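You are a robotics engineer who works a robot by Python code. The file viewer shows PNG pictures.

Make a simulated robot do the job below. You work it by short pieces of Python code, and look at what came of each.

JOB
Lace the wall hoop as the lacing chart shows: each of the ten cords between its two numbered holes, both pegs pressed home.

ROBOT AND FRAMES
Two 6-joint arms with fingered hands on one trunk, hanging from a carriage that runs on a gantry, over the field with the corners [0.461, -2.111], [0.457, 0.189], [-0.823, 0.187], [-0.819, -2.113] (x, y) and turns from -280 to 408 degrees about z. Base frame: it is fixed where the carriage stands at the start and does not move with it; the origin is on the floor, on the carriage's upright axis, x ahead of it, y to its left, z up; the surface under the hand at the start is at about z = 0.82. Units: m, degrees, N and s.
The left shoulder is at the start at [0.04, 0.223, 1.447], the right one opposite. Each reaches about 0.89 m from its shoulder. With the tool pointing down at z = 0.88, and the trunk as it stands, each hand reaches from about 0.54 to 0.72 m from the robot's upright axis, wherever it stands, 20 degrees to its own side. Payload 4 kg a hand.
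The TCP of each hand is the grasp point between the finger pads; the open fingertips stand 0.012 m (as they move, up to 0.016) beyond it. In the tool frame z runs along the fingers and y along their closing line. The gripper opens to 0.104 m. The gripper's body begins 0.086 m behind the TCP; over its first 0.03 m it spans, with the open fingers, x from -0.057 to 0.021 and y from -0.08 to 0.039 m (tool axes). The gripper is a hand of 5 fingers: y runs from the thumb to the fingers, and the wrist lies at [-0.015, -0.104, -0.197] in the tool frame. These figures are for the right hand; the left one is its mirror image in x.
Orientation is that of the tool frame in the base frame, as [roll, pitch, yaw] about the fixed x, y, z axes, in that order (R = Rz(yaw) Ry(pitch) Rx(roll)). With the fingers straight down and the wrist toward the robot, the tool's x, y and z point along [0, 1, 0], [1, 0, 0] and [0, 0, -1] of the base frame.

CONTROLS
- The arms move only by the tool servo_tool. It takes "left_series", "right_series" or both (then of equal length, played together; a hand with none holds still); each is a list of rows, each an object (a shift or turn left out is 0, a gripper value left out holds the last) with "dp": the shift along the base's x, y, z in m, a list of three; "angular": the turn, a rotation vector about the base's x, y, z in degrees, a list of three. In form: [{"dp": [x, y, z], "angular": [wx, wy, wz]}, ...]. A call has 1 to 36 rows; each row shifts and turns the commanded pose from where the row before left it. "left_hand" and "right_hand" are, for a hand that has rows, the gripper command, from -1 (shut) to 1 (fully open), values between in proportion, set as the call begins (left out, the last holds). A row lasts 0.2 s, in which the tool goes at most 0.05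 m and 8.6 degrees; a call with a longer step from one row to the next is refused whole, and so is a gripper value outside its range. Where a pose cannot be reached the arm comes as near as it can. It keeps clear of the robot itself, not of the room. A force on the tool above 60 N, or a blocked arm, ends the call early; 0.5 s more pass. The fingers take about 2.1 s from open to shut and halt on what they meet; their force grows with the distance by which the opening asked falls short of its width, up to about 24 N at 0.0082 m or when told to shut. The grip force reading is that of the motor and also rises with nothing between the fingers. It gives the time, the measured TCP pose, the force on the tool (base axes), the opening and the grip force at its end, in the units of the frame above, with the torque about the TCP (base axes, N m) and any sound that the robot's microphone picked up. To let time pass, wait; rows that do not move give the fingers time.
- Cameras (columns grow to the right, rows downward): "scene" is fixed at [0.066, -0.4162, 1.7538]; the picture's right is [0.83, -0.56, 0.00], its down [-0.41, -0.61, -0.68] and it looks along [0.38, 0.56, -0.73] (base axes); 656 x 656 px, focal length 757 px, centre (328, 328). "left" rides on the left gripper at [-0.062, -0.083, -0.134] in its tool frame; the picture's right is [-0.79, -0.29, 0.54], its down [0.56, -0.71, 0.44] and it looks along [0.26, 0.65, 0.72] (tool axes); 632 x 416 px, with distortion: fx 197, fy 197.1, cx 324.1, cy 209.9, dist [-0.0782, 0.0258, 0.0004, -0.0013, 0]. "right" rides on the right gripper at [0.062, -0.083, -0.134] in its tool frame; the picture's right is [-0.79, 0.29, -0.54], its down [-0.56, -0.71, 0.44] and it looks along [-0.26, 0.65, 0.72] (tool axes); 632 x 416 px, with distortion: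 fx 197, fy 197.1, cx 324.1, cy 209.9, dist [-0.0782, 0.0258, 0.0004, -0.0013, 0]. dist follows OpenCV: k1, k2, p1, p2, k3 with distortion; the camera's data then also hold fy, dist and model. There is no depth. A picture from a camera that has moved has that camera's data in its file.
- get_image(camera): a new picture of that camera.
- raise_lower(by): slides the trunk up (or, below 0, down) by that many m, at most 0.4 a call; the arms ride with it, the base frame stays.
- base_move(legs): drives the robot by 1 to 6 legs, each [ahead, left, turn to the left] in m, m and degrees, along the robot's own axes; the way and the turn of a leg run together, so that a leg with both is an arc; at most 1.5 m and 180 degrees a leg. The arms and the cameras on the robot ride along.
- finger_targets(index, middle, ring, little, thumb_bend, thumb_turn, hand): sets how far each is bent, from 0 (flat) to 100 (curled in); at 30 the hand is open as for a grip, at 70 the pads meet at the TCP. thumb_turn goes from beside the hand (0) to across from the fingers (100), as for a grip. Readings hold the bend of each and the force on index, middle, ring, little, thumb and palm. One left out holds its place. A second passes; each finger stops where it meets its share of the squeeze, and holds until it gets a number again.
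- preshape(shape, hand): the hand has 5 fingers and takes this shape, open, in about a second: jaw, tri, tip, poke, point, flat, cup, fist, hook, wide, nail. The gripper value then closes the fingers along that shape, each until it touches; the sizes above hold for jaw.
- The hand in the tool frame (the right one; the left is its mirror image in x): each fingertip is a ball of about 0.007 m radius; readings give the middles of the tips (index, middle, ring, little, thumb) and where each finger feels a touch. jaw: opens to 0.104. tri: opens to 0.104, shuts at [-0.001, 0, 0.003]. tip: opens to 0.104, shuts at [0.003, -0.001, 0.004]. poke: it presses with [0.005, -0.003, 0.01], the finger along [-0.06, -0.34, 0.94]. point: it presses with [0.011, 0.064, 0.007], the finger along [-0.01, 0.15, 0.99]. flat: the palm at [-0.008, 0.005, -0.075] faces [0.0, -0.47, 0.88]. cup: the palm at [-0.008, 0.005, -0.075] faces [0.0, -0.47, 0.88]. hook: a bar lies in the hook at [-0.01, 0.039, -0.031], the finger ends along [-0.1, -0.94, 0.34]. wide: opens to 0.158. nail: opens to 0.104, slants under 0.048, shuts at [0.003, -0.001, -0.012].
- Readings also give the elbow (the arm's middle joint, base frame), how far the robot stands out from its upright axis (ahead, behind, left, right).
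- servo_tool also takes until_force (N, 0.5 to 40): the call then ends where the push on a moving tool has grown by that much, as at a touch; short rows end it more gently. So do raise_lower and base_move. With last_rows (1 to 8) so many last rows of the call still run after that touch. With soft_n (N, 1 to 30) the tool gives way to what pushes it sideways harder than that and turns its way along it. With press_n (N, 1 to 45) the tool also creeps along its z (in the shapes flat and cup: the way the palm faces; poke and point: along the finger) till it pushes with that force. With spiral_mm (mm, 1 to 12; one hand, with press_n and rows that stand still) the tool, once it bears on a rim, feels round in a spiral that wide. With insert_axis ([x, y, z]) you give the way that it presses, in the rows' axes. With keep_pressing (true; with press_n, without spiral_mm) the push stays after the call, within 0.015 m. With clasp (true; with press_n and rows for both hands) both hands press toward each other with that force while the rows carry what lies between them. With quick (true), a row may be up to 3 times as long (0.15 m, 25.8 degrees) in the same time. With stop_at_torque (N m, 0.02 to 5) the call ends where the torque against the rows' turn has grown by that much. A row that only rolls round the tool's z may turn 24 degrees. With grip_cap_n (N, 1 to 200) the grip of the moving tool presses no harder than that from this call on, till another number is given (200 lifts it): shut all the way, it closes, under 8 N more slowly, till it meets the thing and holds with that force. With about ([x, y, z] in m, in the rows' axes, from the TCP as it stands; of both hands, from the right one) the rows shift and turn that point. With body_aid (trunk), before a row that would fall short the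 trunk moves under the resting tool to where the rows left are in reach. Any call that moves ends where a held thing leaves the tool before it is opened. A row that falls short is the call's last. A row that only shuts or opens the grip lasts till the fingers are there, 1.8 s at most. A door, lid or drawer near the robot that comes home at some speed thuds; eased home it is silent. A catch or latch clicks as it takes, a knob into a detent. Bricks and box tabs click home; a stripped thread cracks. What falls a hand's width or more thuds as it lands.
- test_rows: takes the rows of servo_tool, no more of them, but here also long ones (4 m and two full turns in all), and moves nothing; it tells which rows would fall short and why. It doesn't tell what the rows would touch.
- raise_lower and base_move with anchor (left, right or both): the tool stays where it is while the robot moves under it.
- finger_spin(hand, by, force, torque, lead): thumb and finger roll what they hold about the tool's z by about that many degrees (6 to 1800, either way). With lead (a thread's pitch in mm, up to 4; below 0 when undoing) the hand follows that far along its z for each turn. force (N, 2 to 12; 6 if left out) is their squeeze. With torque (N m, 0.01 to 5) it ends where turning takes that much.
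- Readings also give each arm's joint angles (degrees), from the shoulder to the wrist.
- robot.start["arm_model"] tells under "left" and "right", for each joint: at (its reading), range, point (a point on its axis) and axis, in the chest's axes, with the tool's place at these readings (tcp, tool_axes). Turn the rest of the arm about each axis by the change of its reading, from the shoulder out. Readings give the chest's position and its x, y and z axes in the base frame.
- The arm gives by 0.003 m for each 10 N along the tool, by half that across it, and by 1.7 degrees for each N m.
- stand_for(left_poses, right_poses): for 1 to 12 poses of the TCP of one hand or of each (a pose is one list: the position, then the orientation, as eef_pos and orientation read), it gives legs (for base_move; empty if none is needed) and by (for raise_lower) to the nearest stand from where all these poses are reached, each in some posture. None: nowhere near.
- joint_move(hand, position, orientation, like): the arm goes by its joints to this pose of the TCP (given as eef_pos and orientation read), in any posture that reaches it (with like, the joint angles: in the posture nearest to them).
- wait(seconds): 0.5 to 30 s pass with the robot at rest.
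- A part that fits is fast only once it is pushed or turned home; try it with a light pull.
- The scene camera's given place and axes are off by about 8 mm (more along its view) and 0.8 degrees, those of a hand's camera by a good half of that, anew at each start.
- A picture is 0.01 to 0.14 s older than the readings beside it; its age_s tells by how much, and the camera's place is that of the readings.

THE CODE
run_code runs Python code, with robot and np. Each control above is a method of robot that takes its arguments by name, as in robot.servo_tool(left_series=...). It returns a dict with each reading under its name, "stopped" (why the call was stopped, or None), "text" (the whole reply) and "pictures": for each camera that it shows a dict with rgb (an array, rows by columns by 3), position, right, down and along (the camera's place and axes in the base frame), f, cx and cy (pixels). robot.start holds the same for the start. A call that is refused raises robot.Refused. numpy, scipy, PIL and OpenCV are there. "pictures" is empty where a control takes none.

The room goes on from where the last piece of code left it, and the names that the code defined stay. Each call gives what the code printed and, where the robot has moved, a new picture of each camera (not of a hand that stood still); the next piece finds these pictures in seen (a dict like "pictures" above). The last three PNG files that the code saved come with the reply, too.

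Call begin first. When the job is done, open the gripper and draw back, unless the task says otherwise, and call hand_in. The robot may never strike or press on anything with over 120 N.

Request:
begin()

```text
The code runs in /workdir/runs/start0.
t: 0.0
left_eef_pos: [0.3952, 0.4814, 1.0232]
left_orientation: [179.9, 0.0, 90.2]
left_contact_force: [0.0, -0.8, 0.6]
left_moment: [-0.01, 0.01, 0.02]
left_grip_width: 0.1036
left_gripper_force: 0.1
left_shape: jaw
left_bend: [30.0, 30.0, 30.0, 30.0, 30.0, 98.0]
left_finger forces: [0.0, 0.0, 0.0, 0.0, 0.1, 0.1]
left_fingertips: [[-0.011, 0.0583, 0.003], [0.0104, 0.0592, 0.0046], [0.0305, 0.0591, -0.0002], [0.0546, 0.0544, -0.0189], [0.0004, -0.0589, 0.0011]]
left_joint angles: [-35.6, 70.6, 0.0, 114.8, 29.9, -34.5, 44.3]
left_elbow: [-0.001, 0.5477, 1.3362]
right_eef_pos: [0.5923, -0.4246, 1.0039]
right_orientation: [179.9, 0.0, 90.1]
right_contact_force: [0.3, -0.1, 1.0]
right_moment: [-0.02, 0.02, 0.0]
right_grip_width: 0.1034
right_gripper_force: 0.2
right_shape: jaw
right_bend: [30.0, 30.0, 30.0, 30.0, 30.0, 98.0]
right_finger forces: [0.0, 0.0, 0.1, 0.0, 0.0, 0.0]
right_fingertips: [[0.011, 0.0588, 0.0031], [-0.0099, 0.0587, 0.0045], [-0.031, 0.0596, -0.0002], [-0.0555, 0.0546, -0.0177], [0.0003, -0.0584, 0.002]]
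right_joint angles: [21.3, 21.5, 0.0, 81.4, 22.6, -66.4, -3.4]
right_elbow: [0.1838, -0.3492, 1.1584]
trunk travel left (down, up): [-0.7, 0.1]
robot x, y, heading: [-0.0001, 0.0007, -0.1]
stands out: [0.668, 0.094, 0.623, 0.487]
chest position: [-0.0008, 0.0008, 1.4461]
chest axes: [[1.0, 0.0, 0.0], [0.0, 1.0, 0.0], [0.0, 0.0, 1.0]]
at 0 s; pictures: scene, right, left
```

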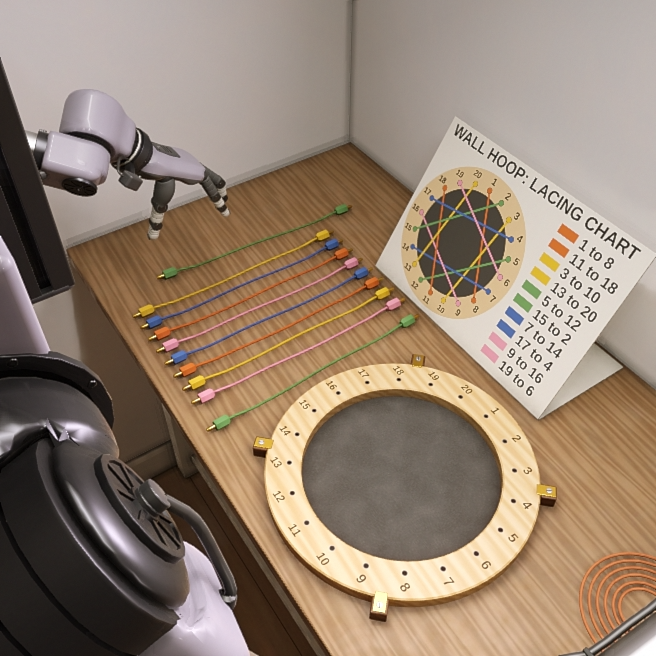

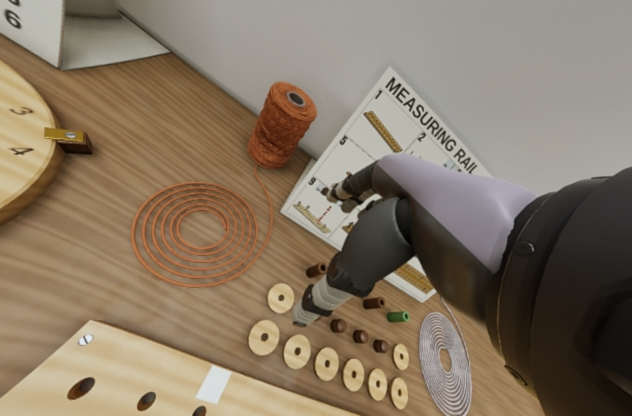

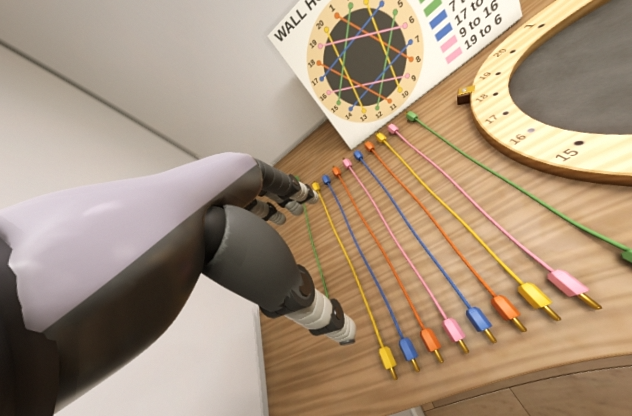

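```python
import numpy as np, cv2, json
from PIL import Image
print(robot.start.keys())
for k,v in robot.start['pictures'].items():
    print(k,{a:(b if a!='rgb' else b.shape) for a,b in v.items()})
print(robot.start['arm_model'])
def crop(img,x0,y0,x1,y1,s,name):
    im=Image.fromarray(img[y0:y1,x0:x1]).resize(((x1-x0)*s,(y1-y0)*s),Image.BICUBIC); im.save(name)
S=robot.start['pictures']['scene']['rgb']
crop(S,370,110,656,420,4,'chart.png')
crop(S,120,190,430,450,4,'cords.png')
crop(S,240,340,570,630,4,'hoop.png')
```

```text
dict_keys(['stopped', 'text', 't', 'left_eef_pos', 'left_orientation', 'left_contact_force', 'left_moment', 'left_grip_width', 'left_gripper_force', 'left_shape', 'left_bend', 'left_finger forces', 'left_fingertips', 'left_joint angles', 'left_elbow', 'right_eef_pos', 'right_orientation', 'right_contact_force', 'right_moment', 'right_grip_width', 'right_gripper_force', 'right_shape', 'right_bend', 'right_finger forces', 'right_fingertips', 'right_joint angles', 'right_elbow', 'trunk travel left (down, up)', 'robot x, y, heading', 'stands out', 'chest position', 'chest axes', 'pictures', 'arm_model'])
scene {'position': array([ 0.066 , -0.4162,  1.7538]), 'right': array([ 0.8277, -0.5612,  0.    ]), 'down': array([-0.4123, -0.6081, -0.6784]), 'along': array([ 0.3807,  0.5615, -0.7347]), 'f': 757.0, 'cx': 328.0, 'cy': 328.0, 'age_s': 0.087, 'rgb': (656, 656, 3)}
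right {'position': array([ 0.509 , -0.3629,  1.1384]), 'right': array([ 0.2887, -0.788 ,  0.5438]), 'down': array([-0.7064, -0.5587, -0.4346]), 'along': array([ 0.6463, -0.2586, -0.7179]), 'f': 197.0, 'cx': 324.1, 'cy': 209.9, 'fy': 197.1, 'dist': array([-0.0782,  0.0258,  0.0004, -0.0013,  0.    ]), 'model': 'radial', 'age_s': 0.094, 'rgb': (416, 632, 3)}
left {'position': array([0.3123, 0.4193, 1.1562]), 'right': array([-0.2886, -0.7877, -0.5443]), 'down': array([-0.7046,  0.5596, -0.4362]), 'along': array([ 0.6482,  0.2576, -0.7166]), 'f': 197.0, 'cx': 324.1, 'cy': 209.9, 'fy': 197.1, 'dist': array([-0.0782,  0.0258,  0.0004, -0.0013,  0.    ]), 'model': 'radial', 'age_s': 0.097, 'rgb': (416, 632, 3)}
{'left': {'at': [-35.56, 70.61, 0.0, 114.81, 29.94, -34.5, 44.35], 'range': [[-66.0, 170.0], [-23.0, 147.0], [0.0, 0.0], [2.0, 144.0], [-164.0, 164.0], [-115.0, 115.0], [-172.0, 172.0]], 'point': [[0.04, 0.1524, 0.0], [0.04, 0.223, 0.0], [0.0201, 0.3204, -0.0279], [-0.0018, 0.5476, -0.1105], [0.0842, 0.5344, -0.1663], [0.2913, 0.496, -0.227], [0.3244, 0.496, -0.271]], 'axis': [[0.0, -1.0, 0.0], [0.8135, 0.0, -0.5815], [0.0, 0.0, 0.0], [-0.5485, -0.332, -0.7674], [-0.8195, 0.3957, 0.4146], [-0.5582, -0.7151, -0.4208], [-0.6017, -0.0003, 0.7987]], 'slides': [False, False, False, False, False, False, False], 'tcp': [0.3957, 0.4811, -0.4243], 'tool_axes': [[-0.0001, 1.0, 0.0003], [1.0, 0.0001, -0.0001], [-0.0001, 0.0003, -1.0]]}, 'right': {'at': [21.34, 21.5, 0.0, 81.38, 22.64, -66.36, -3.44], 'range': [[-66.0, 170.0], [-23.0, 147.0], [0.0, 0.0], [2.0, 144.0], [-164.0, 164.0], [-115.0, 115.0], [-172.0, 172.0]], 'point': [[0.04, -0.1523, 0.0], [0.04, -0.223, 0.0], [0.075, -0.2608, -0.0895], [0.1847, -0.3491, -0.2872], [0.2867, -0.3655, -0.2921], [0.4877, -0.4395, -0.246], [0.5208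, -0.4395, -0.2899]], 'axis': [[0.0, -1.0, 0.0], [-0.9314, 0.0, -0.3639], [0.0, 0.0, 0.0], [-0.1334, -0.9304, 0.3414], [0.9717, -0.0549, 0.2299], [-0.048, -0.9982, -0.0357], [0.6017, -0.0003, -0.7987]], 'slides': [False, False, False, False, False, False, False], 'tcp': [0.5921, -0.4246, -0.4433], 'tool_axes': [[0.0, 1.0, -0.0004], [1.0, 0.0, -0.0001], [-0.0001, -0.0004, -1.0]]}}
at 0 s; pictures: chart.png, cords.png, hoop.png
```

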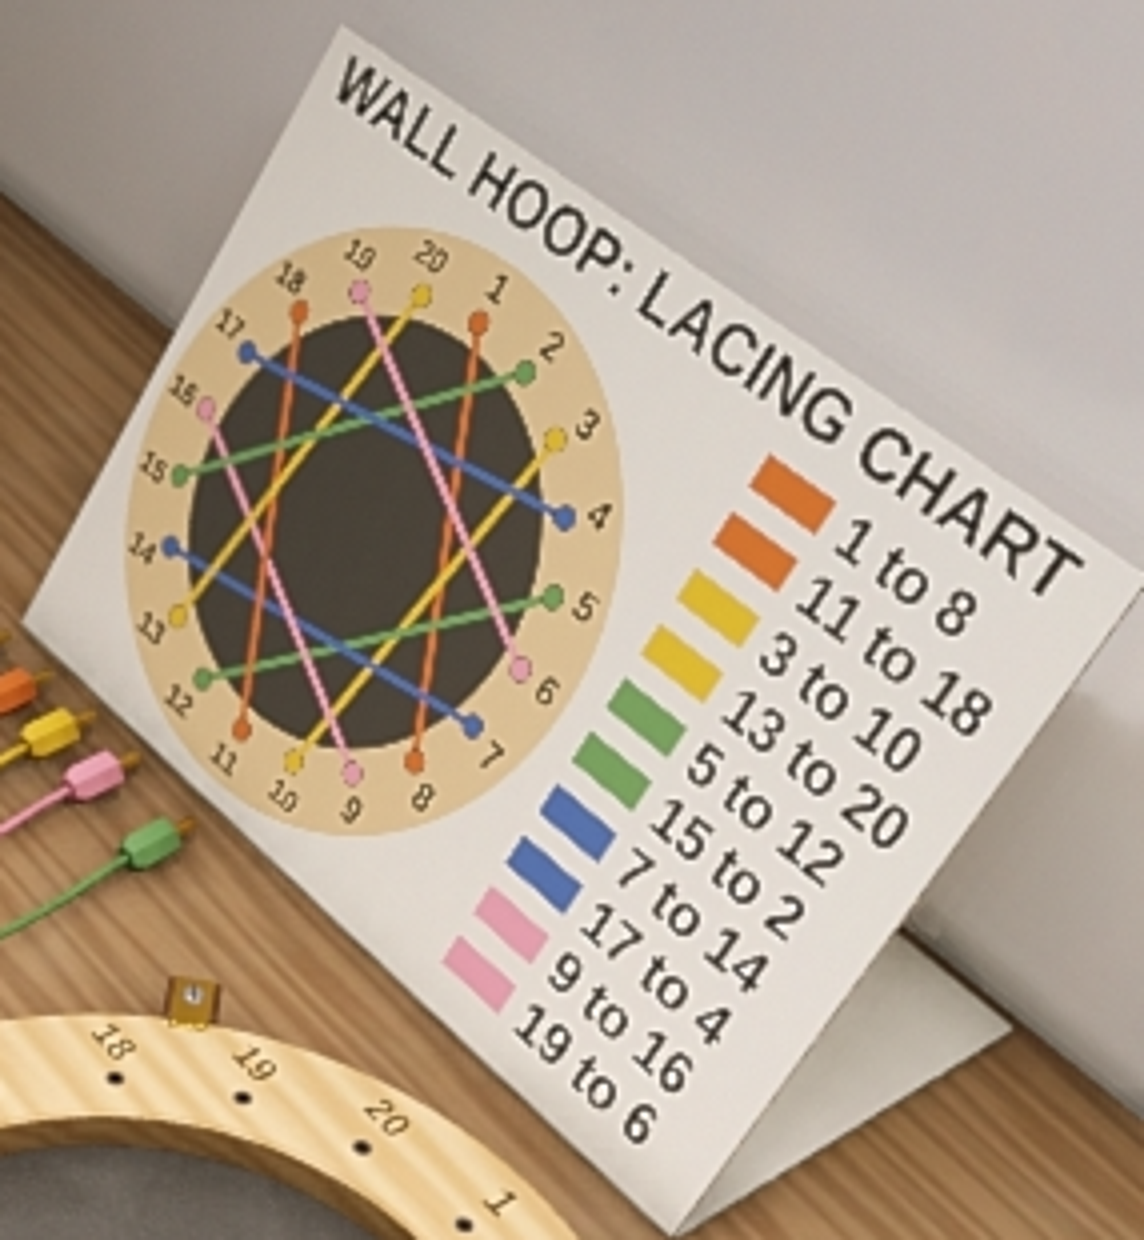

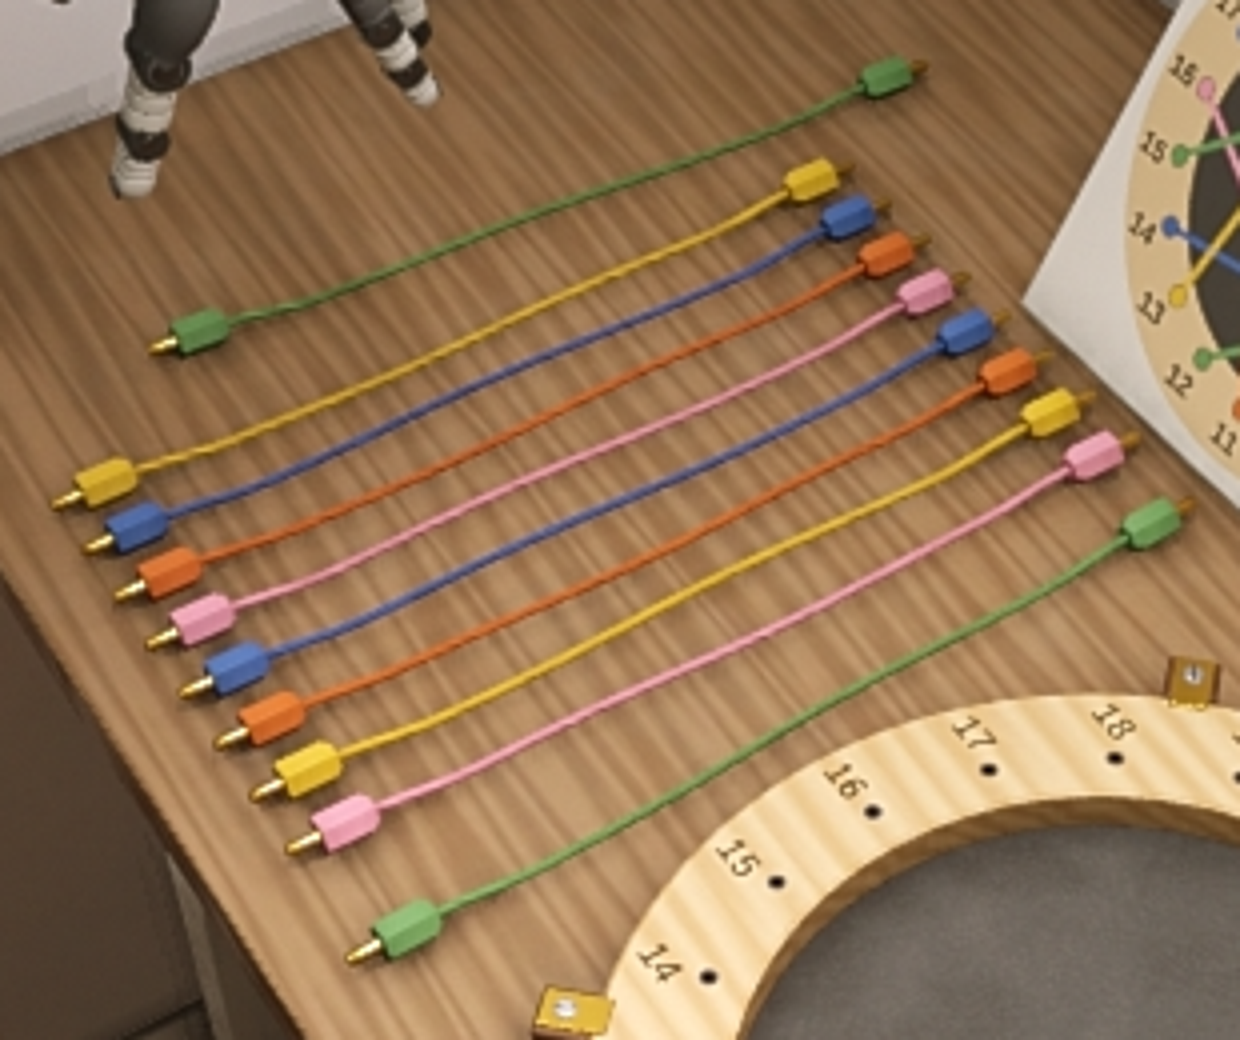

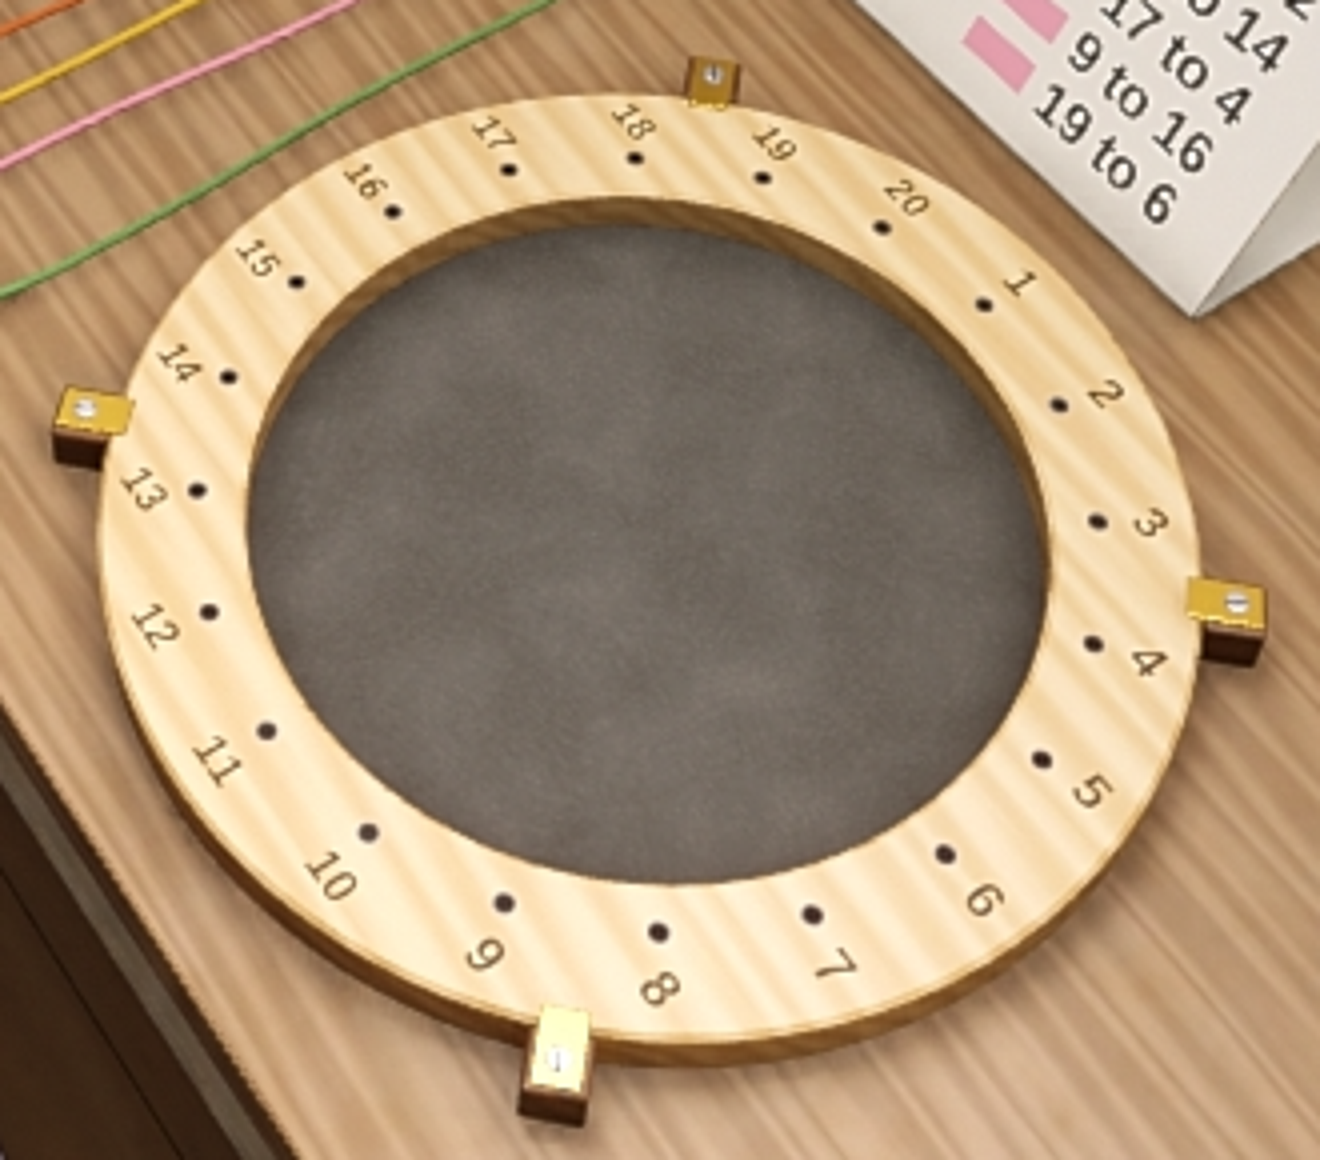

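```python
from scipy.spatial.transform import Rotation as Rot
from scipy import ndimage as ndi
from scipy.optimize import least_squares
np.set_printoptions(precision=4,suppress=True,linewidth=160)
def Rcam(p): return np.stack([p['right'],p['down'],p['along']],1)
def ray(p,uv):
    uv=np.atleast_2d(np.array(uv,float))
    if 'dist' in p:
        K=np.array([[p['f'],0,p['cx']],[0,p['fy'],p['cy']],[0,0,1]])
        n=cv2.undistortPointsIter(uv.reshape(-1,1,2),K,np.array(p['dist']),None,None,(3,50,1e-10)).reshape(-1,2)
    else:
        n=(uv-[p['cx'],p['cy']])/p['f']
    d=np.c_[n,np.ones(len(n))]@Rcam(p).T
    return d/np.linalg.norm(d,axis=1,keepdims=True)
def onz(p,uv,z):
    d=ray(p,uv); t=(z-p['position'][2])/d[:,2]
    return p['position']+d*t[:,None]
def proj(p,X):
    X=np.atleast_2d(X); c=(X-p['position'])@Rcam(p)
    x=c[:,0]/c[:,2]; y=c[:,1]/c[:,2]
    if 'dist' in p:
        k1,k2,p1,p2,k3=p['dist']; r2=x*x+y*y; a=1+k1*r2+k2*r2**2+k3*r2**3
        xd=x*a+2*p1*x*y+p2*(r2+2*x*x); yd=y*a+p1*(r2+2*y*y)+2*p2*x*y
        return np.c_[xd*p['f']+p['cx'],yd*p['fy']+p['cy']]
    return np.c_[x*p['f']+p['cx'],y*p['f']+p['cy']]
P0=robot.start['pictures']
hp={1:(984,304),2:(1059,404),3:(1098,521),4:(1093,644),5:(1041,760),6:(945,854),7:(813,915),8:(658,932),9:(504,903),10:(368,832),11:(267,731),12:(209,612),13:(197,490),14:(229,377),15:(297,282),16:(393,211),17:(509,170),18:(635,158),19:(763,177),20:(882,227)}
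huv={k:np.array([240+(v[0]+.5)/4-.5,340+(v[1]+.5)/4-.5]) for k,v in hp.items()}
H=onz(P0['scene'],[huv[k] for k in range(1,21)],0.838)
print(H); c=H.mean(0); print(c,np.linalg.norm(H-c,axis=1), np.degrees(np.arctan2(H[:,1]-c[1],H[:,0]-c[0])))
near=[(200,331),(106,482),(137,526),(169,572),(203,618),(238,667),(273,717),(309,768),(346,821),(407,927)]
far=[(886,77),(811,180),(848,217),(886,255),(925,292),(965,331),(1007,372),(1050,412),(1094,456),(1151,523)]
tip=[(150,351),(53,505),(83,549),(115,598),(147,646),(180,694),(216,745),(251,797),(287,852),(347,961)]
f=lambda L:[(120+a/4,190+b/4) for a,b in L]
N=onz(P0['scene'],f(near),0.827);F=onz(P0['scene'],f(far),0.827);T=onz(P0['scene'],f(tip),0.827)
print(np.c_[N,F,np.linalg.norm(N-F,axis=1),np.linalg.norm(N-T,axis=1)])
print(onz(P0['scene'],[(376,275),(539,419),(622,367),(68,250),(325,650),(350,143)],0.82))
crop(P0['left']['rgb'],360,250,632,416,5,'l.png')
```

```text
[[ 0.6351  0.0053  0.838 ]
 [ 0.6273 -0.0433  0.838 ]
 [ 0.6047 -0.0873  0.838 ]
 [ 0.5693 -0.1219  0.838 ]
 [ 0.525  -0.144   0.838 ]
 [ 0.4765 -0.1511  0.838 ]
 [ 0.4278 -0.1432  0.838 ]
 [ 0.3835 -0.12    0.838 ]
 [ 0.3488 -0.0847  0.838 ]
 [ 0.3266 -0.0403  0.838 ]
 [ 0.3191  0.0084  0.838 ]
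 [ 0.3271  0.0572  0.838 ]
 [ 0.3497  0.101   0.838 ]
 [ 0.385   0.1352  0.838 ]
 [ 0.4292  0.1571  0.838 ]
 [ 0.4779  0.1645  0.838 ]
 [ 0.5264  0.1558  0.838 ]
 [ 0.5703  0.1332  0.838 ]
 [ 0.6054  0.0981  0.838 ]
 [ 0.6274  0.0539  0.838 ]]
[0.4771 0.0067 0.838 ] [0.158  0.1583 0.1584 0.1583 0.1581 0.1578 0.1578 0.1575 0.1576 0.1577 0.158  0.1583 0.1585 0.1581 0.1579 0.1578 0.1571 0.1571 0.1575 0.1575] [  -0.5215  -18.4008  -36.377   -54.3634  -72.359   -90.2147 -108.2004 -126.4678 -144.5314 -162.6727  179.386   161.3963  143.4979  125.6119  107.6834
   89.6945   71.714    53.6257   35.4739   17.4509]
[[0.388  0.5618 0.827  0.7448 0.538  0.827  0.3576 0.0241]
 [0.3132 0.4991 0.827  0.6716 0.4946 0.827  0.3584 0.0243]
 [0.313  0.4682 0.827  0.6711 0.4631 0.827  0.3581 0.0243]
 [0.3127 0.4369 0.827  0.6706 0.4315 0.827  0.358  0.0247]
 [0.313  0.4059 0.827  0.6709 0.401  0.827  0.3579 0.0255]
 [0.313  0.3741 0.827  0.6708 0.37   0.827  0.3578 0.0256]
 [0.3127 0.3428 0.827  0.6707 0.3382 0.827  0.358  0.0251]
 [0.3126 0.3117 0.827  0.6713 0.3075 0.827  0.3588 0.0253]
 [0.3123 0.2804 0.827  0.6708 0.2754 0.827  0.3586 0.0257]
 [0.3076 0.2233 0.827  0.6665 0.2306 0.827  0.359  0.0258]]
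[[ 0.6939  0.3563  0.82  ]
 [ 0.7088 -0.0364  0.82  ]
 [ 0.8921 -0.0374  0.82  ]
 [ 0.2611  0.7313  0.82  ]
 [ 0.2504 -0.1378  0.82  ]
 [ 0.8957  0.7226  0.82  ]]
at 0 s; pictures: l.png
```

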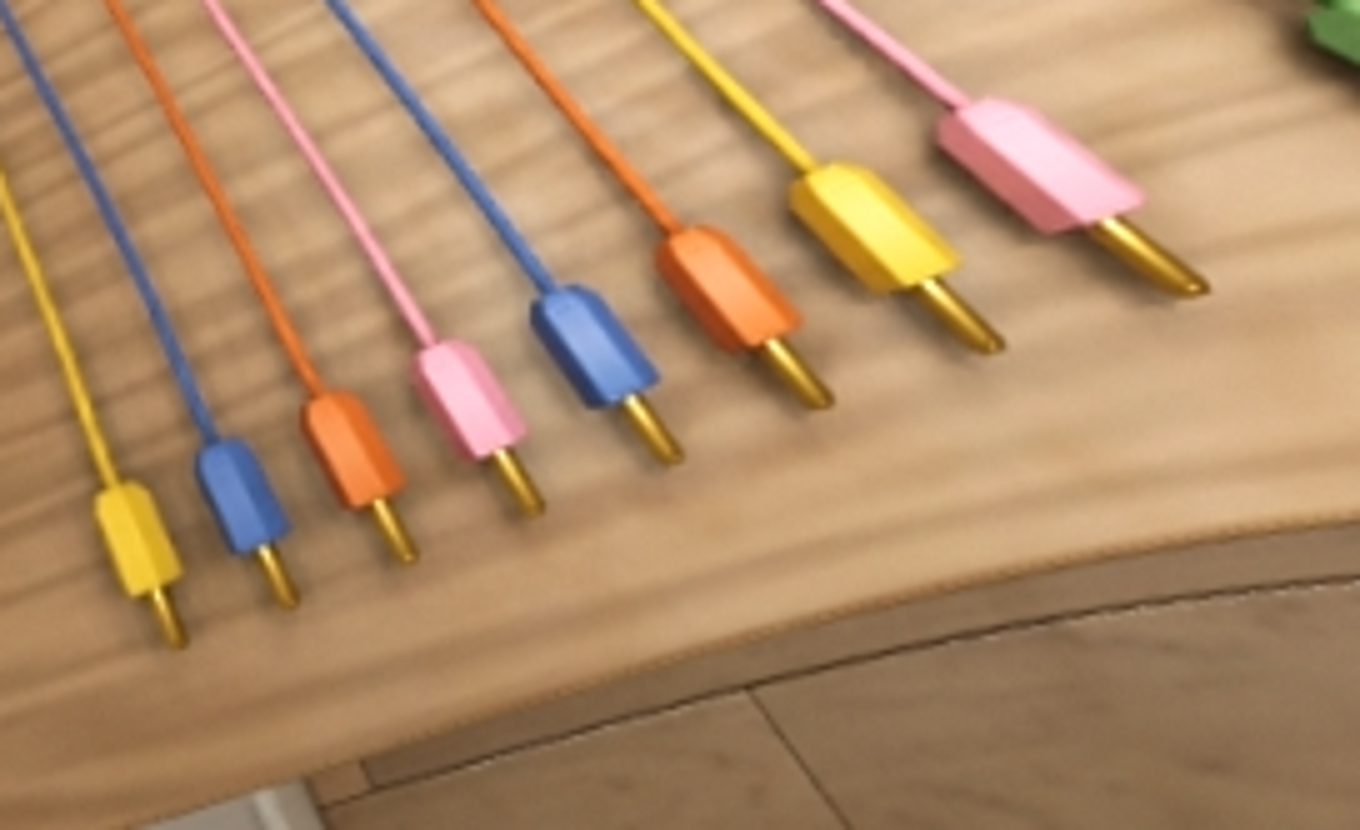

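```python
import time
t0=time.time()
for sh in ['tri','nail','tip']:
    r=robot.preshape(shape=sh,hand='left')
    print(sh,r['left_bend'],r['left_fingertips'],r['left_grip_width'],r['left_eef_pos'])
    for g in [-0.5,-1,1]:
        r=robot.servo_tool(left_series=[{}]*2,left_hand=g)
        print('  ',g,r['t'],r['left_bend'],r['left_fingertips'],r['left_grip_width'])
r=robot.servo_tool(left_series=[{}],left_hand=-0.6)
print(r['text']); print(time.time()-t0)
```

```text
tri [30.0, 30.0, 92.0, 92.0, 30.0, 98.0] [[-0.011, 0.0583, 0.003], [0.0104, 0.0592, 0.0046], [0.0265, -0.007, -0.0505], [0.0416, -0.0112, -0.0544], [0.0004, -0.0589, 0.0011]] 0.1039 [0.3952, 0.4814, 1.0232]
   -0.5 3.0 [60.0, 60.0, 95.0, 96.0, 60.0, 100.0] [[-0.007, 0.0207, 0.0042], [0.01, 0.0198, 0.0044], [0.0258, -0.0078, -0.0561], [0.0416, -0.0089, -0.062], [-0.0008, -0.0205, 0.0028]] 0.0261
   -1 4.8 [70.0, 72.0, 97.0, 98.0, 70.0, 100.0] [[-0.0064, 0.0052, 0.004], [0.0102, 0.0004, 0.0022], [0.0257, -0.0069, -0.0591], [0.042, -0.0093, -0.0655], [-0.0002, -0.0003, 0.0015]] 0.0
   1 10.2 [31.0, 30.0, 95.0, 96.0, 35.0, 98.0] [[-0.0105, 0.0557, 0.0039], [0.0108, 0.0598, 0.0041], [0.0261, -0.0078, -0.0557], [0.042, -0.0091, -0.0619], [0.0002, -0.0589, 0.0001]] 0.0962
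nail [31.0, 90.0, 95.0, 96.0, 35.0, 98.0] [[-0.0105, 0.0557, 0.0039], [0.0103, -0.0046, -0.0414], [0.0261, -0.0078, -0.0557], [0.042, -0.0091, -0.0619], [0.0002, -0.0589, 0.0001]] 0.0952 [0.3952, 0.4814, 1.0232]
   -0.5 13.9 [71.0, 93.0, 95.0, 96.0, 50.0, 100.0] [[-0.0081, 0.0196, -0.0119], [0.0092, -0.0042, -0.0473], [0.0261, -0.0078, -0.0557], [0.042, -0.0091, -0.0619], [-0.0012, -0.0214, -0.0125]] 0.0267
   -1 15.8 [76.0, 93.0, 95.0, 97.0, 55.0, 100.0] [[-0.0064, 0.0021, -0.0126], [0.0092, -0.0042, -0.0473], [0.0258, -0.0077, -0.0557], [0.0414, -0.0098, -0.0628], [0.0004, -0.0079, -0.0131]] 0.0
   1 17.4 [31.0, 93.0, 95.0, 96.0, 30.0, 98.0] [[-0.0108, 0.0563, 0.0039], [0.0092, -0.0042, -0.0473], [0.0259, -0.0084, -0.0548], [0.0415, -0.0091, -0.0619], [0.0003, -0.0599, 0.0018]] 0.1018
tip [31.0, 93.0, 95.0, 96.0, 30.0, 98.0] [[-0.0108, 0.0563, 0.0039], [0.0092, -0.0042, -0.0473], [0.0259, -0.0084, -0.0548], [0.0415, -0.0091, -0.0619], [0.0003, -0.0599, 0.0018]] 0.1018 [0.3952, 0.4814, 1.0232]
   -0.5 20.6 [62.0, 93.0, 95.0, 97.0, 60.0, 100.0] [[-0.0067, 0.0175, 0.0039], [0.0092, -0.0042, -0.0473], [0.0261, -0.0071, -0.0554], [0.0419, -0.0098, -0.0615], [-0.0001, -0.0207, 0.0029]] 0.0248
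   -1 22.3 [71.0, 94.0, 96.0, 97.0, 70.0, 100.0] [[-0.0053, -0.0001, 0.0022], [0.0102, -0.0035, -0.0487], [0.027, -0.007, -0.0567], [0.042, -0.0097, -0.0648], [0.0027, -0.0045, 0.0016]] 0.0
   1 23.9 [31.0, 93.0, 95.0, 96.0, 30.0, 98.0] [[-0.0105, 0.0581, 0.003], [0.0102, -0.0039, -0.0472], [0.0259, -0.0063, -0.0554], [0.0422, -0.0087, -0.0623], [-0.0003, -0.0601, 0.0018]] 0.104
t: 26.2
left_eef_pos: [0.3952, 0.4814, 1.0232]
left_orientation: [179.9, 0.0, 90.2]
left_contact_force: [-0.8, -0.7, 0.1]
left_mean force: [0.01, 0.06, -0.04]
left_moment: [0.0, 0.0, 0.01]
left_grip_width: 0.0222
left_gripper_force: 3.4
left_shape: tip
left_bend: [70.0, 94.0, 96.0, 97.0, 61.0, 100.0]
left_finger forces: [0.0, 0.1, 0.0, 0.1, 0.1, 0.0]
left_fingertips: [[-0.0067, 0.009, 0.0024], [0.0102, -0.0046, -0.048], [0.0259, -0.0066, -0.0576], [0.0431, -0.0104, -0.0625], [0.0002, -0.0153, 0.0011]]
left_joint angles: [-35.6, 70.6, 0.0, 114.8, 29.9, -34.5, 44.3]
left_elbow: [-0.001, 0.5477, 1.3362]
right_eef_pos: [0.5923, -0.4246, 1.0039]
right_orientation: [179.9, 0.0, 90.1]
right_contact_force: [-0.5, 0.2, -0.8]
right_mean force: [0.02, -0.06, 0.02]
right_moment: [0.03, 0.03, 0.0]
right_grip_width: 0.1034
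right_gripper_force: 0.1
right_shape: jaw
right_bend: [30.0, 30.0, 30.0, 30.0, 30.0, 98.0]
right_finger forces: [0.0, 0.0, 0.1, 0.0, 0.0, 0.0]
right_fingertips: [[0.011, 0.0588, 0.0031], [-0.0099, 0.0587, 0.0045], [-0.031, 0.0596, -0.0002], [-0.0555, 0.0546, -0.0177], [0.0003, -0.0584, 0.002]]
right_joint angles: [21.3, 21.5, 0.0, 81.4, 22.6, -66.4, -3.4]
right_elbow: [0.1838, -0.3492, 1.1584]
left joints allow a turn about the tool's z of: [20.0, -110.0]
trunk travel left (down, up): [-0.7, 0.1]
robot x, y, heading: [-0.0001, 0.0007, -0.1]
stands out: [0.668, 0.094, 0.623, 0.487]
chest position: [-0.0008, 0.0008, 1.4461]
chest axes: [[1.0, 0.0, 0.0], [0.0, 1.0, 0.0], [0.0, 0.0, 1.0]]
15.802100419998169
at 26 s; pictures: scene, left
```

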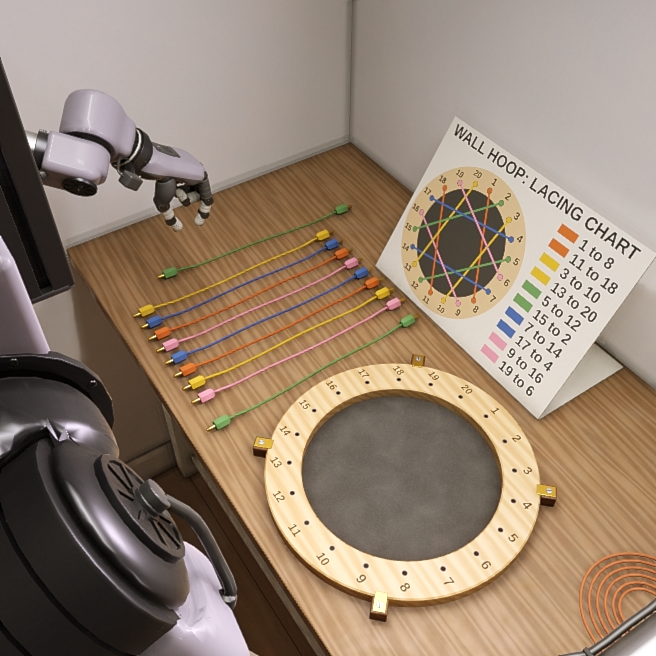

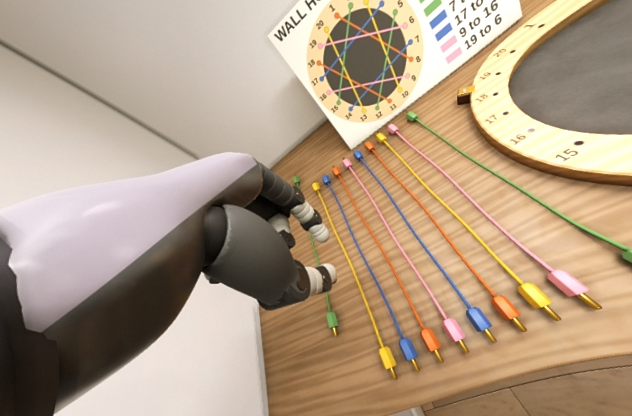

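```python
AM=robot.start['arm_model']
JI=[0,1,3,4,5,6]
def rodr(a,t):
    K=np.array([[0,-a[2],a[1]],[a[2],0,-a[0]],[-a[1],a[0],0]])
    return np.eye(3)+np.sin(t)*K+(1-np.cos(t))*K@K
ARM={}
for h in AM:
    m=AM[h]
    ax=np.array(m['axis'])[JI]; ax/=np.linalg.norm(ax,axis=1,keepdims=True)
    ARM[h]=dict(at=np.array(m['at'])[JI],rng=np.array(m['range'])[JI],pt=np.array(m['point'])[JI],ax=ax,tcp=np.array(m['tcp']),R=Rot.from_matrix(np.array(m['tool_axes']).T).as_matrix())
def fk(h,q,full=False):
    A=ARM[h]; R=np.eye(3); t=np.zeros(3); pts=[];axs=[]
    for i in range(6):
        pts.append(R@A['pt'][i]+t); axs.append(R@A['ax'][i])
        Ri=rodr(A['ax'][i],np.radians(q[i]-A['at'][i])); ti=A['pt'][i]-Ri@A['pt'][i]
        t=R@ti+t; R=R@Ri
    p=R@A['tcp']+t; Rt=R@A['R']
    if full: return p,Rt,np.array(pts),np.array(axs)
    return p,Rt
def ik(h,p,R,q0,it=60):
    A=ARM[h]; q=np.array(q0,float)
    for k in range(it):
        pc,Rc,pts,axs=fk(h,q,True)
        e=np.r_[p-pc,0.3*cv2.Rodrigues(R@Rc.T)[0].ravel()]
        if np.linalg.norm(e)<1e-4: return q,True
        J=np.r_[np.cross(axs,pc-pts).T,0.3*axs.T]
        dq=np.degrees(J.T@np.linalg.solve(J@J.T+1e-4*np.eye(6),e))
        s=np.abs(dq).max()
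        if s>20: dq*=20/s
        q=np.clip(q+dq,A['rng'][:,0],A['rng'][:,1])
    return q,False
def Rz(d): return Rot.from_euler('z',d,degrees=True).as_matrix()
def Ry(d): return Rot.from_euler('y',d,degrees=True).as_matrix()
def Rx(d): return Rot.from_euler('x',d,degrees=True).as_matrix()
RD=np.array([[0,1,0],[1,0,0],[0,0,-1.]]).T   # fingers down, y ahead
def toolR(yaw,tilt,pitch=0):
    # yaw: azimuth of tool y; tilt: turn about tool y ; pitch about horizontal perpendicular
    return Rz(yaw)@Ry(pitch)@RD@Ry(tilt)
def margin(h,q):
    A=ARM[h]; return np.min(np.minimum(q-A['rng'][:,0],A['rng'][:,1]-q))
print(toolR(0,45))
# reach map of the left hand in chest frame: for each yaw, tilt, how many of a grid of places are reached
rng=np.random.default_rng(0)
import itertools
t0=time.time()
xs=[0.2,0.3,0.4,0.5,0.6,0.7]; ys=[-0.1,0.05,0.2,0.35,0.5,0.65]
for tilt in [-45,45]:
  for yaw in [-135,-90,-45,0,45,90]:
    print('tilt',tilt,'yaw',yaw,'z=',toolR(yaw,tilt)[:,2])
    for x in xs[::-1]:
        row=''
        for y in ys[::-1]:
            best=-1
            for q0 in [ARM['left']['at'],[20,30,70,-60,-40,0],[20,30,70,90,-40,0],[20,30,70,0,40,0]]:
                q,ok=ik('left',np.array([x,y,-0.55]),toolR(yaw,tilt),q0,30)
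                if ok: best=max(best,margin('left',q))
            row+='%4d'%best if best>=0 else '   .'
        print('   ',x,row)
print(time.time()-t0)
```

```text
[[ 0.      1.      0.    ]
 [ 0.7071  0.      0.7071]
 [ 0.7071  0.     -0.7071]]
tilt -45 yaw -135 z= [-0.5     0.5    -0.7071]
    0.7    .   .   .   .   .   .
    0.6    .   .   .   .   .   .
    0.5    .   .   .   .   .   .
    0.4    .   .   .   .   .   .
    0.3    .   2   .   .   .   .
    0.2    .   .   .   .   .   .
tilt -45 yaw -90 z= [-0.7071 -0.     -0.7071]
    0.7    .   .   .   .   .   .
    0.6    .   .   .   .   .   .
    0.5    .   .   .   .   .   .
    0.4    .   .   .   .   .   .
    0.3    .   .   0   1   6   6
    0.2    .   2   0   1   2   2
tilt -45 yaw -45 z= [-0.5    -0.5    -0.7071]
    0.7    .   .   .   .   .   .
    0.6    .   .   .   .   .   .
    0.5    .   .   .  22  20   6
    0.4    .   .  19  29  27  11
    0.3    .   .  26  33  28   9
    0.2    .  16  38  39  29   6
tilt -45 yaw 0 z= [ 0.     -0.7071 -0.7071]
    0.7    .   .   .   .   .   .
    0.6    .   .   .  32  22   8
    0.5    .   .  52  34  13   7
    0.4    .  43  54  38  10   .
    0.3    .  38  35  31   8   .
    0.2    .  12  19  19   8   .
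tilt -45 yaw 45 z= [ 0.5    -0.5    -0.7071]
    0.7    .   .  28  19   .   .
    0.6    .  47  34  16   3   .
    0.5    .  56  37  15   .   .
    0.4   33  42  40  13   .   .
    0.3   40  22   8  11   .   .
    0.2   27   7   8  11   .   .
tilt -45 yaw 90 z= [ 0.7071 -0.     -0.7071]
    0.7    .   .  28   .   .   .
    0.6    .  27  23  12   .   .
    0.5   26  31  21   9   .   .
    0.4   12  23  22   5   .   .
    0.3    7  12  27   1   .   .
    0.2   13  12  14   .   .   .
tilt 45 yaw -135 z= [ 0.5    -0.5    -0.7071]
    0.7    .   .   .   .   .   .
    0.6    .   .   .   .   .   .
    0.5    .   .   .  26  25  11
    0.4    .   .  20  27  26   8
    0.3    .  11  27  33  27   4
    0.2    .  18  33  33  27   1
tilt 45 yaw -90 z= [ 0.7071  0.     -0.7071]
    0.7    .   .   .   .   .   .
    0.6    .   .  36  33  19   5
    0.5    .  21  51  37  18   1
    0.4    .  46  49  40  17   .
    0.3    .  36  30  32  15   .
    0.2    .  17  13  16  12   .
tilt 45 yaw -45 z= [ 0.5     0.5    -0.7071]
    0.7    .   .  27  14   .   .
    0.6    .  46  28  10   .   .
    0.5   50  56  30   7   .   .
    0.4   47  41  32   2   .   .
    0.3   31  21  26   .   .   .
    0.2   12   7  10   6   .   .
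tilt 45 yaw 0 z= [ 0.      0.7071 -0.7071]
    0.7    .   .   .   .   .   .
    0.6    .  34  20   7   .   .
    0.5   45  36  18   2   .   .
    0.4   56  39  17   .   .   .
    0.3   36  35  17   .   .   .
    0.2   16  18  19   .   .   .
tilt 45 yaw 45 z= [-0.5     0.5    -0.7071]
    0.7    .   .   .   .   .   .
    0.6    .   .   .   .   .   .
    0.5    .  29  22   3   .   .
    0.4   45  31  18   1   .   .
    0.3   47  33  18   .   .   .
    0.2   39  36  21   .   .   .
tilt 45 yaw 90 z= [-0.7071  0.     -0.7071]
    0.7    .   .   .   .   .   .
    0.6    .   .   .   .   .   .
    0.5    .   .   .   .   .   .
    0.4    .  14   7   3   .   .
    0.3   26   8   0   .   .   .
    0.2   19   3   .   .   .   .
16.438518047332764
at 26 s; pictures: none, as the robot has not moved
```

```python
ST=dict(r)
LOG=[]
def upd(r):
    global ST
    for k,v in r.items():
        if k not in('pictures',): ST[k]=v
    if r.get('stopped'): print('STOPPED:',r['stopped'])
    return r
def pose(h,r=None):
    r=r or ST
    return np.array(r[h+'_eef_pos'],float),Rot.from_euler('xyz',r[h+'_orientation'],degrees=True).as_matrix()
def joints(h): return np.array(ST[h+'_joint angles'])[JI]
def rows_to(p0,R0,p1,R1,n):
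    dp=(np.array(p1)-p0)/n; w=Rot.from_matrix(R1@R0.T).as_rotvec(degrees=True)/n
    return [{'dp':[float(a) for a in dp],'angular':[float(a) for a in w]} for _ in range(n)]
def nrows(p0,R0,p1,R1,v,w):
    return max(1,int(np.ceil(np.linalg.norm(np.array(p1)-p0)/v)),int(np.ceil(np.degrees(Rot.from_matrix(R1@R0.T).magnitude())/w)))
def move(v=0.025,w=6,left=None,right=None,test=False,**kw):
    tg={h:t for h,t in(('left',left),('right',right)) if t is not None}
    cur={h:pose(h) for h in tg}
    tg={h:(cur[h][0] if t[0] is None else np.array(t[0],float),cur[h][1] if t[1] is None else t[1]) for h,t in tg.items()}
    n=max(nrows(*cur[h],*tg[h],v,w) for h in tg)
    R={h+'_series':rows_to(*cur[h],*tg[h],n) for h in tg}
    if test:
        return robot.test_rows(**{k:x[:36] for k,x in R.items()})
    for i in range(0,n,36):
        r=upd(robot.servo_tool(**{k:x[i:i+36] for k,x in R.items()},**kw))
        if r['stopped']: break
    for h in tg:
        p,Rm=pose(h); e=np.linalg.norm(p-tg[h][0]); a=np.degrees(Rot.from_matrix(Rm@tg[h][1].T).magnitude())
        if (e>0.003 or a>1.5) and not r['stopped']: print('OFF',h,round(e,4),round(a,1),[l for l in r['text'].split('\n') if 'short' in l or 'reach' in l])
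    return r
def snap(c):
    r=robot.get_image(camera=c); p=dict(r['pictures'][c]); 
    if 'left_eef_pos' in r: upd(r)
    p['cam']=c
    if c!='scene': p['tcp']=pose(c)
    return p
def show(p,name,box=None,s=2,pts=None):
    img=p['rgb']; 
    x0,y0,x1,y1=box if box is not None else (0,0,img.shape[1],img.shape[0])
    x0=int(max(0,x0));y0=int(max(0,y0));x1=int(min(img.shape[1],x1));y1=int(min(img.shape[0],y1))
    im=cv2.resize(np.ascontiguousarray(img[y0:y1,x0:x1]),None,fx=s,fy=s,interpolation=cv2.INTER_CUBIC)
    if pts is not None:
        for u,v in np.atleast_2d(pts):
            if abs(u)<5000 and abs(v)<5000: cv2.drawMarker(im,(int(round((u-x0+.5)*s-.5)),int(round((v-y0+.5)*s-.5))),(0,255,255),cv2.MARKER_CROSS,9,1)
    if name: Image.fromarray(im).save(name)
    return im
print(move(right=([0.50,-0.12,1.0],None),test=True)['text'])
r=move(right=([0.50,-0.12,1.0],None))
r=upd(robot.preshape(shape='tip',hand='right'))
r=upd(robot.servo_tool(right_series=[{}],right_hand=-0.6))
r=robot.get_image(camera='right'); print(r.keys()); print(r['text'])
```

```text
right hand would fall short: row 10, 11, 12, 13 (row 10: the arm would meet the robot's body; short by 0.02 m and 0.0 degrees; no clear posture reaches the last pose from here; it does with the tool turned by [21.0, 21.0, 0.0] degrees about the base axes; with body_aid the robot looks for a place from which the rows are in reach)
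right fingertips at the last pose, as now bent (base frame): [[0.558, -0.109, 0.997], [0.559, -0.13, 0.996], [0.559, -0.151, 1.0], [0.555, -0.175, 1.018], [0.441, -0.12, 0.998]]
OFF right 0.0941 0.1 ["right hand out of reach, approached as far as the arm can: row 10 (row 10: the arm would meet the robot's body; short by 0.02 m and 0.0 degrees)"]
dict_keys(['stopped', 'text', 'taken', 'pictures'])
taken
at 32 s; pictures: scene, right
```

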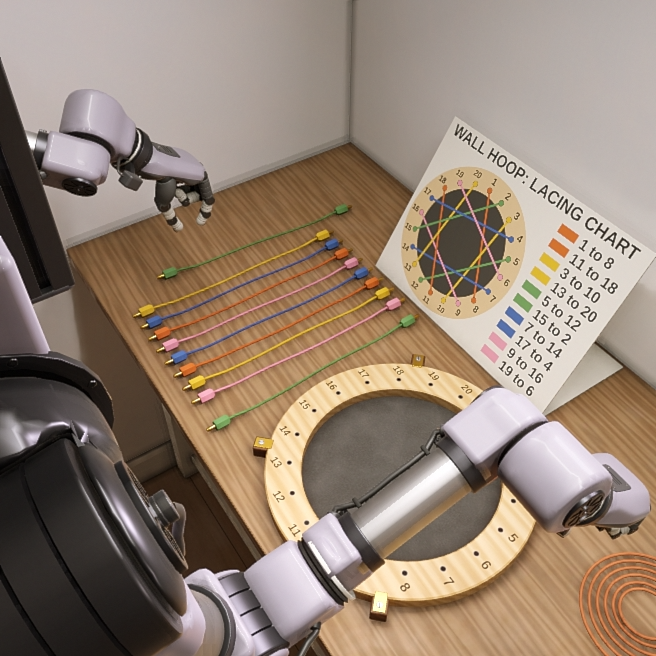

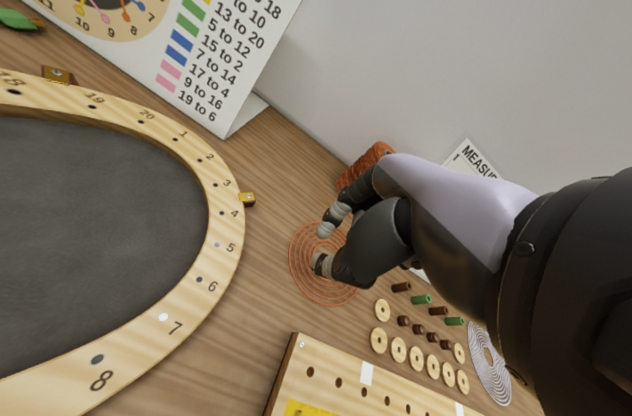

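```python
print(ST['text'])
print(joints('right'),fk('right',joints('right'))[0]+np.array(ST['chest position']),pose('right')[0])
p,Rm,pts,axs=fk('right',joints('right'),True);print(pts)
for yaw,tilt in [(0,45),(30,45),(45,0),(90,-45),(60,-45)]:
    for p in [[0.5,-0.15,1.0],[0.5,0.0,1.0],[0.35,-0.15,1.0]]:
        q,ok=ik('right',np.array(p)-ST['chest position'],toolR(yaw,tilt),joints('right'))
        p0,R0=pose('right')
        t=robot.test_rows(right_series=rows_to(p0,R0,p,toolR(yaw,tilt),20))
        print(yaw,tilt,p,q.round(),ok,t['text'].split('\n')[0][:200])
print(t.keys())
```

```text
t: 32.0
left_eef_pos: [0.3952, 0.4814, 1.0231]
left_orientation: [179.9, 0.0, 90.2]
left_contact_force: [0.1, -0.3, 0.9]
left_mean force: [0.09, 0.07, -0.15]
left_moment: [0.01, 0.0, -0.01]
left_grip_width: 0.0222
left_gripper_force: 0.1
left_shape: tip
left_bend: [63.0, 93.0, 95.0, 96.0, 62.0, 100.0]
left_finger forces: [0.1, 0.0, 0.0, 0.0, 0.0, 0.0]
left_fingertips: [[-0.0068, 0.0167, 0.0042], [0.01, -0.0038, -0.0472], [0.0264, -0.0066, -0.0552], [0.0431, -0.0104, -0.0625], [-0.0006, -0.0186, 0.0031]]
left_joint angles: [-35.5, 70.6, 0.0, 114.8, 30.0, -34.5, 44.3]
left_elbow: [-0.001, 0.5477, 1.3362]
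right_eef_pos: [0.5256, -0.2105, 1.0025]
right_orientation: [179.9, 0.0, 90.1]
right_contact_force: [-0.5, 0.4, -1.1]
right_mean force: [-0.03, 0.01, -0.04]
right_moment: [0.0, -0.02, 0.0]
right_grip_width: 0.0203
right_gripper_force: 0.1
right_shape: tip
right_bend: [64.0, 93.0, 95.0, 96.0, 62.0, 100.0]
right_finger forces: [0.1, 0.1, 0.0, 0.1, 0.0, 0.0]
right_fingertips: [[0.0064, 0.0146, 0.0034], [-0.0103, -0.0034, -0.0472], [-0.0261, -0.0064, -0.0557], [-0.0417, -0.0105, -0.0626], [-0.0001, -0.0179, 0.0031]]
right_joint angles: [9.2, -11.2, 0.0, 101.9, -10.3, -73.9, -2.4]
right_elbow: [0.1235, -0.1586, 1.1212]
right joints allow a turn about the tool's z of: [0.0, -110.0]
trunk travel left (down, up): [-0.7, 0.1]
robot x, y, heading: [-0.0001, 0.0007, -0.1]
stands out: [0.569, 0.094, 0.623, 0.288]
chest position: [-0.0008, 0.0008, 1.4461]
chest axes: [[1.0, 0.0, 0.0], [0.0, 1.0, 0.0], [0.0, 0.0, 1.0]]
[  9.2 -11.2 101.9 -10.3 -73.9  -2.4] [ 0.5245 -0.2095  1.0012] [ 0.5256 -0.2105  1.0025]
[[ 0.04   -0.1523  0.    ]
 [ 0.04   -0.223   0.    ]
 [ 0.1238 -0.1561 -0.3284]
 [ 0.227  -0.1543 -0.3209]
 [ 0.4209 -0.2253 -0.2476]
 [ 0.454  -0.2252 -0.2915]]
0 45 [0.5, -0.15, 1.0] [  2.   6. 105.  43. -65.  14.] True every row is in reach
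0 45 [0.5, 0.0, 1.0] [  2. -22. 101.  19. -65.   7.] True right hand would fall short: row 1, 2, 3, 4, 5, 6, 7, 8, 9, 10, 11, 12, 13, 14, 15, 16, 17, 18, 19, 20 (row 1: the arm would meet the robot's body; short by 0.009 m and 2.0 degrees; the last pose is i
0 45 [0.35, -0.15, 1.0] [-25.   9. 128.  44. -59.  15.] True every row is in reach
30 45 [0.5, -0.15, 1.0] [ 17.  11.  87.  63. -85. -10.] True every row is in reach
30 45 [0.5, 0.0, 1.0] [ 17. -12.  87.  41. -84. -10.] True right hand would fall short: row 1, 2, 3, 8, 9, 15, 17 (row 1: the arm would meet the robot's body; short by 0.004 m and 1.0 degrees; another posture of the arm reaches the last pose; with body_aid th
30 45 [0.35, -0.15, 1.0] [-10.  18. 117.  68. -79.  -3.] True every row is in reach
45 0 [0.5, -0.15, 1.0] [ 11.  -9. 104.  17. -88. -42.] True every row is in reach
45 0 [0.5, 0.0, 1.0] [ 12. -23.  96.  -7. -81. -47.] False right hand would fall short: row 1, 2, 3, 4, 5, 6, 7, 8, 9, 10, 11, 12, 13, 14, 15, 16, 17, 18, 19, 20 (row 1: the arm would meet the robot's body; short by 0.011 m and 2.0 degrees; no clear posture r
45 0 [0.35, -0.15, 1.0] [-13. -15. 130.  13. -93. -48.] True right hand would fall short: row 2, 3, 7, 8, 9, 12, 13, 14, 15, 16, 17 (row 2: the arm would meet the robot's body; short by 0.009 m and 2.0 degrees; another posture of the arm reaches the last pose; 
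90 -45 [0.5, -0.15, 1.0] [  -2.   -4.  113.   36.  -72. -106.] True right hand would fall short: row 1, 2, 3, 4, 5, 6, 7, 8, 9, 10, 11, 12, 13, 14, 15, 16, 17, 18, 19, 20 (row 1: the arm would meet the robot's body; short by 0.002 m and 4.0 degrees; another posture of
90 -45 [0.5, 0.0, 1.0] [  -1.  -23.  107.   12.  -71. -118.] False right hand would fall short: row 1, 2, 3, 4, 5, 6, 7, 8, 9, 10, 11, 12, 13, 14, 15, 16, 17, 18, 19, 20 (row 1: the arm would meet the robot's body; short by 0.01 m and 5.0 degrees; the last pose is in
90 -45 [0.35, -0.15, 1.0] [ -27.   -6.  135.   38.  -71. -111.] True right hand would fall short: row 1, 2, 3, 4, 5, 6, 7, 8, 9, 10, 11, 12, 13, 14, 15, 16, 17, 18, 19, 20 (row 1: the arm would meet the robot's body; short by 0.008 m and 4.0 degrees; another posture of
60 -45 [0.5, -0.15, 1.0] [ -6. -23. 112.   2. -54. -90.] False right hand would fall short: row 1, 2, 3, 4, 5, 6, 7, 8, 9, 10, 11, 12, 13, 14, 15, 16, 17, 18, 19, 20 (row 1: the arm would meet the robot's body; short by 0.003 m and 4.0 degrees; another posture of
60 -45 [0.5, 0.0, 1.0] [  -7.  -23.  106.  -20.  -47. -103.] False right hand would fall short: row 1, 2, 3, 4, 5, 6, 7, 8, 9, 10, 11, 12, 13, 14, 15, 16, 17, 18, 19, 20 (row 1: the arm would meet the robot's body; short by 0.011 m and 4.0 degrees; no clear posture r
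60 -45 [0.35, -0.15, 1.0] [ -32.  -23.  134.   11.  -55. -112.] False right hand would fall short: row 1, 2, 3, 4, 5, 6, 7, 8, 9, 10, 11, 12, 13, 14, 15, 16, 17, 18, 19, 20 (row 1: the arm would meet the robot's body; short by 0.009 m and 4.0 degrees; another posture of
dict_keys(['stopped', 'text', 'right hand would fall short', 'right fingertips at the last pose, as now bent (base frame)', 'pictures'])
at 32 s; pictures: scene
```

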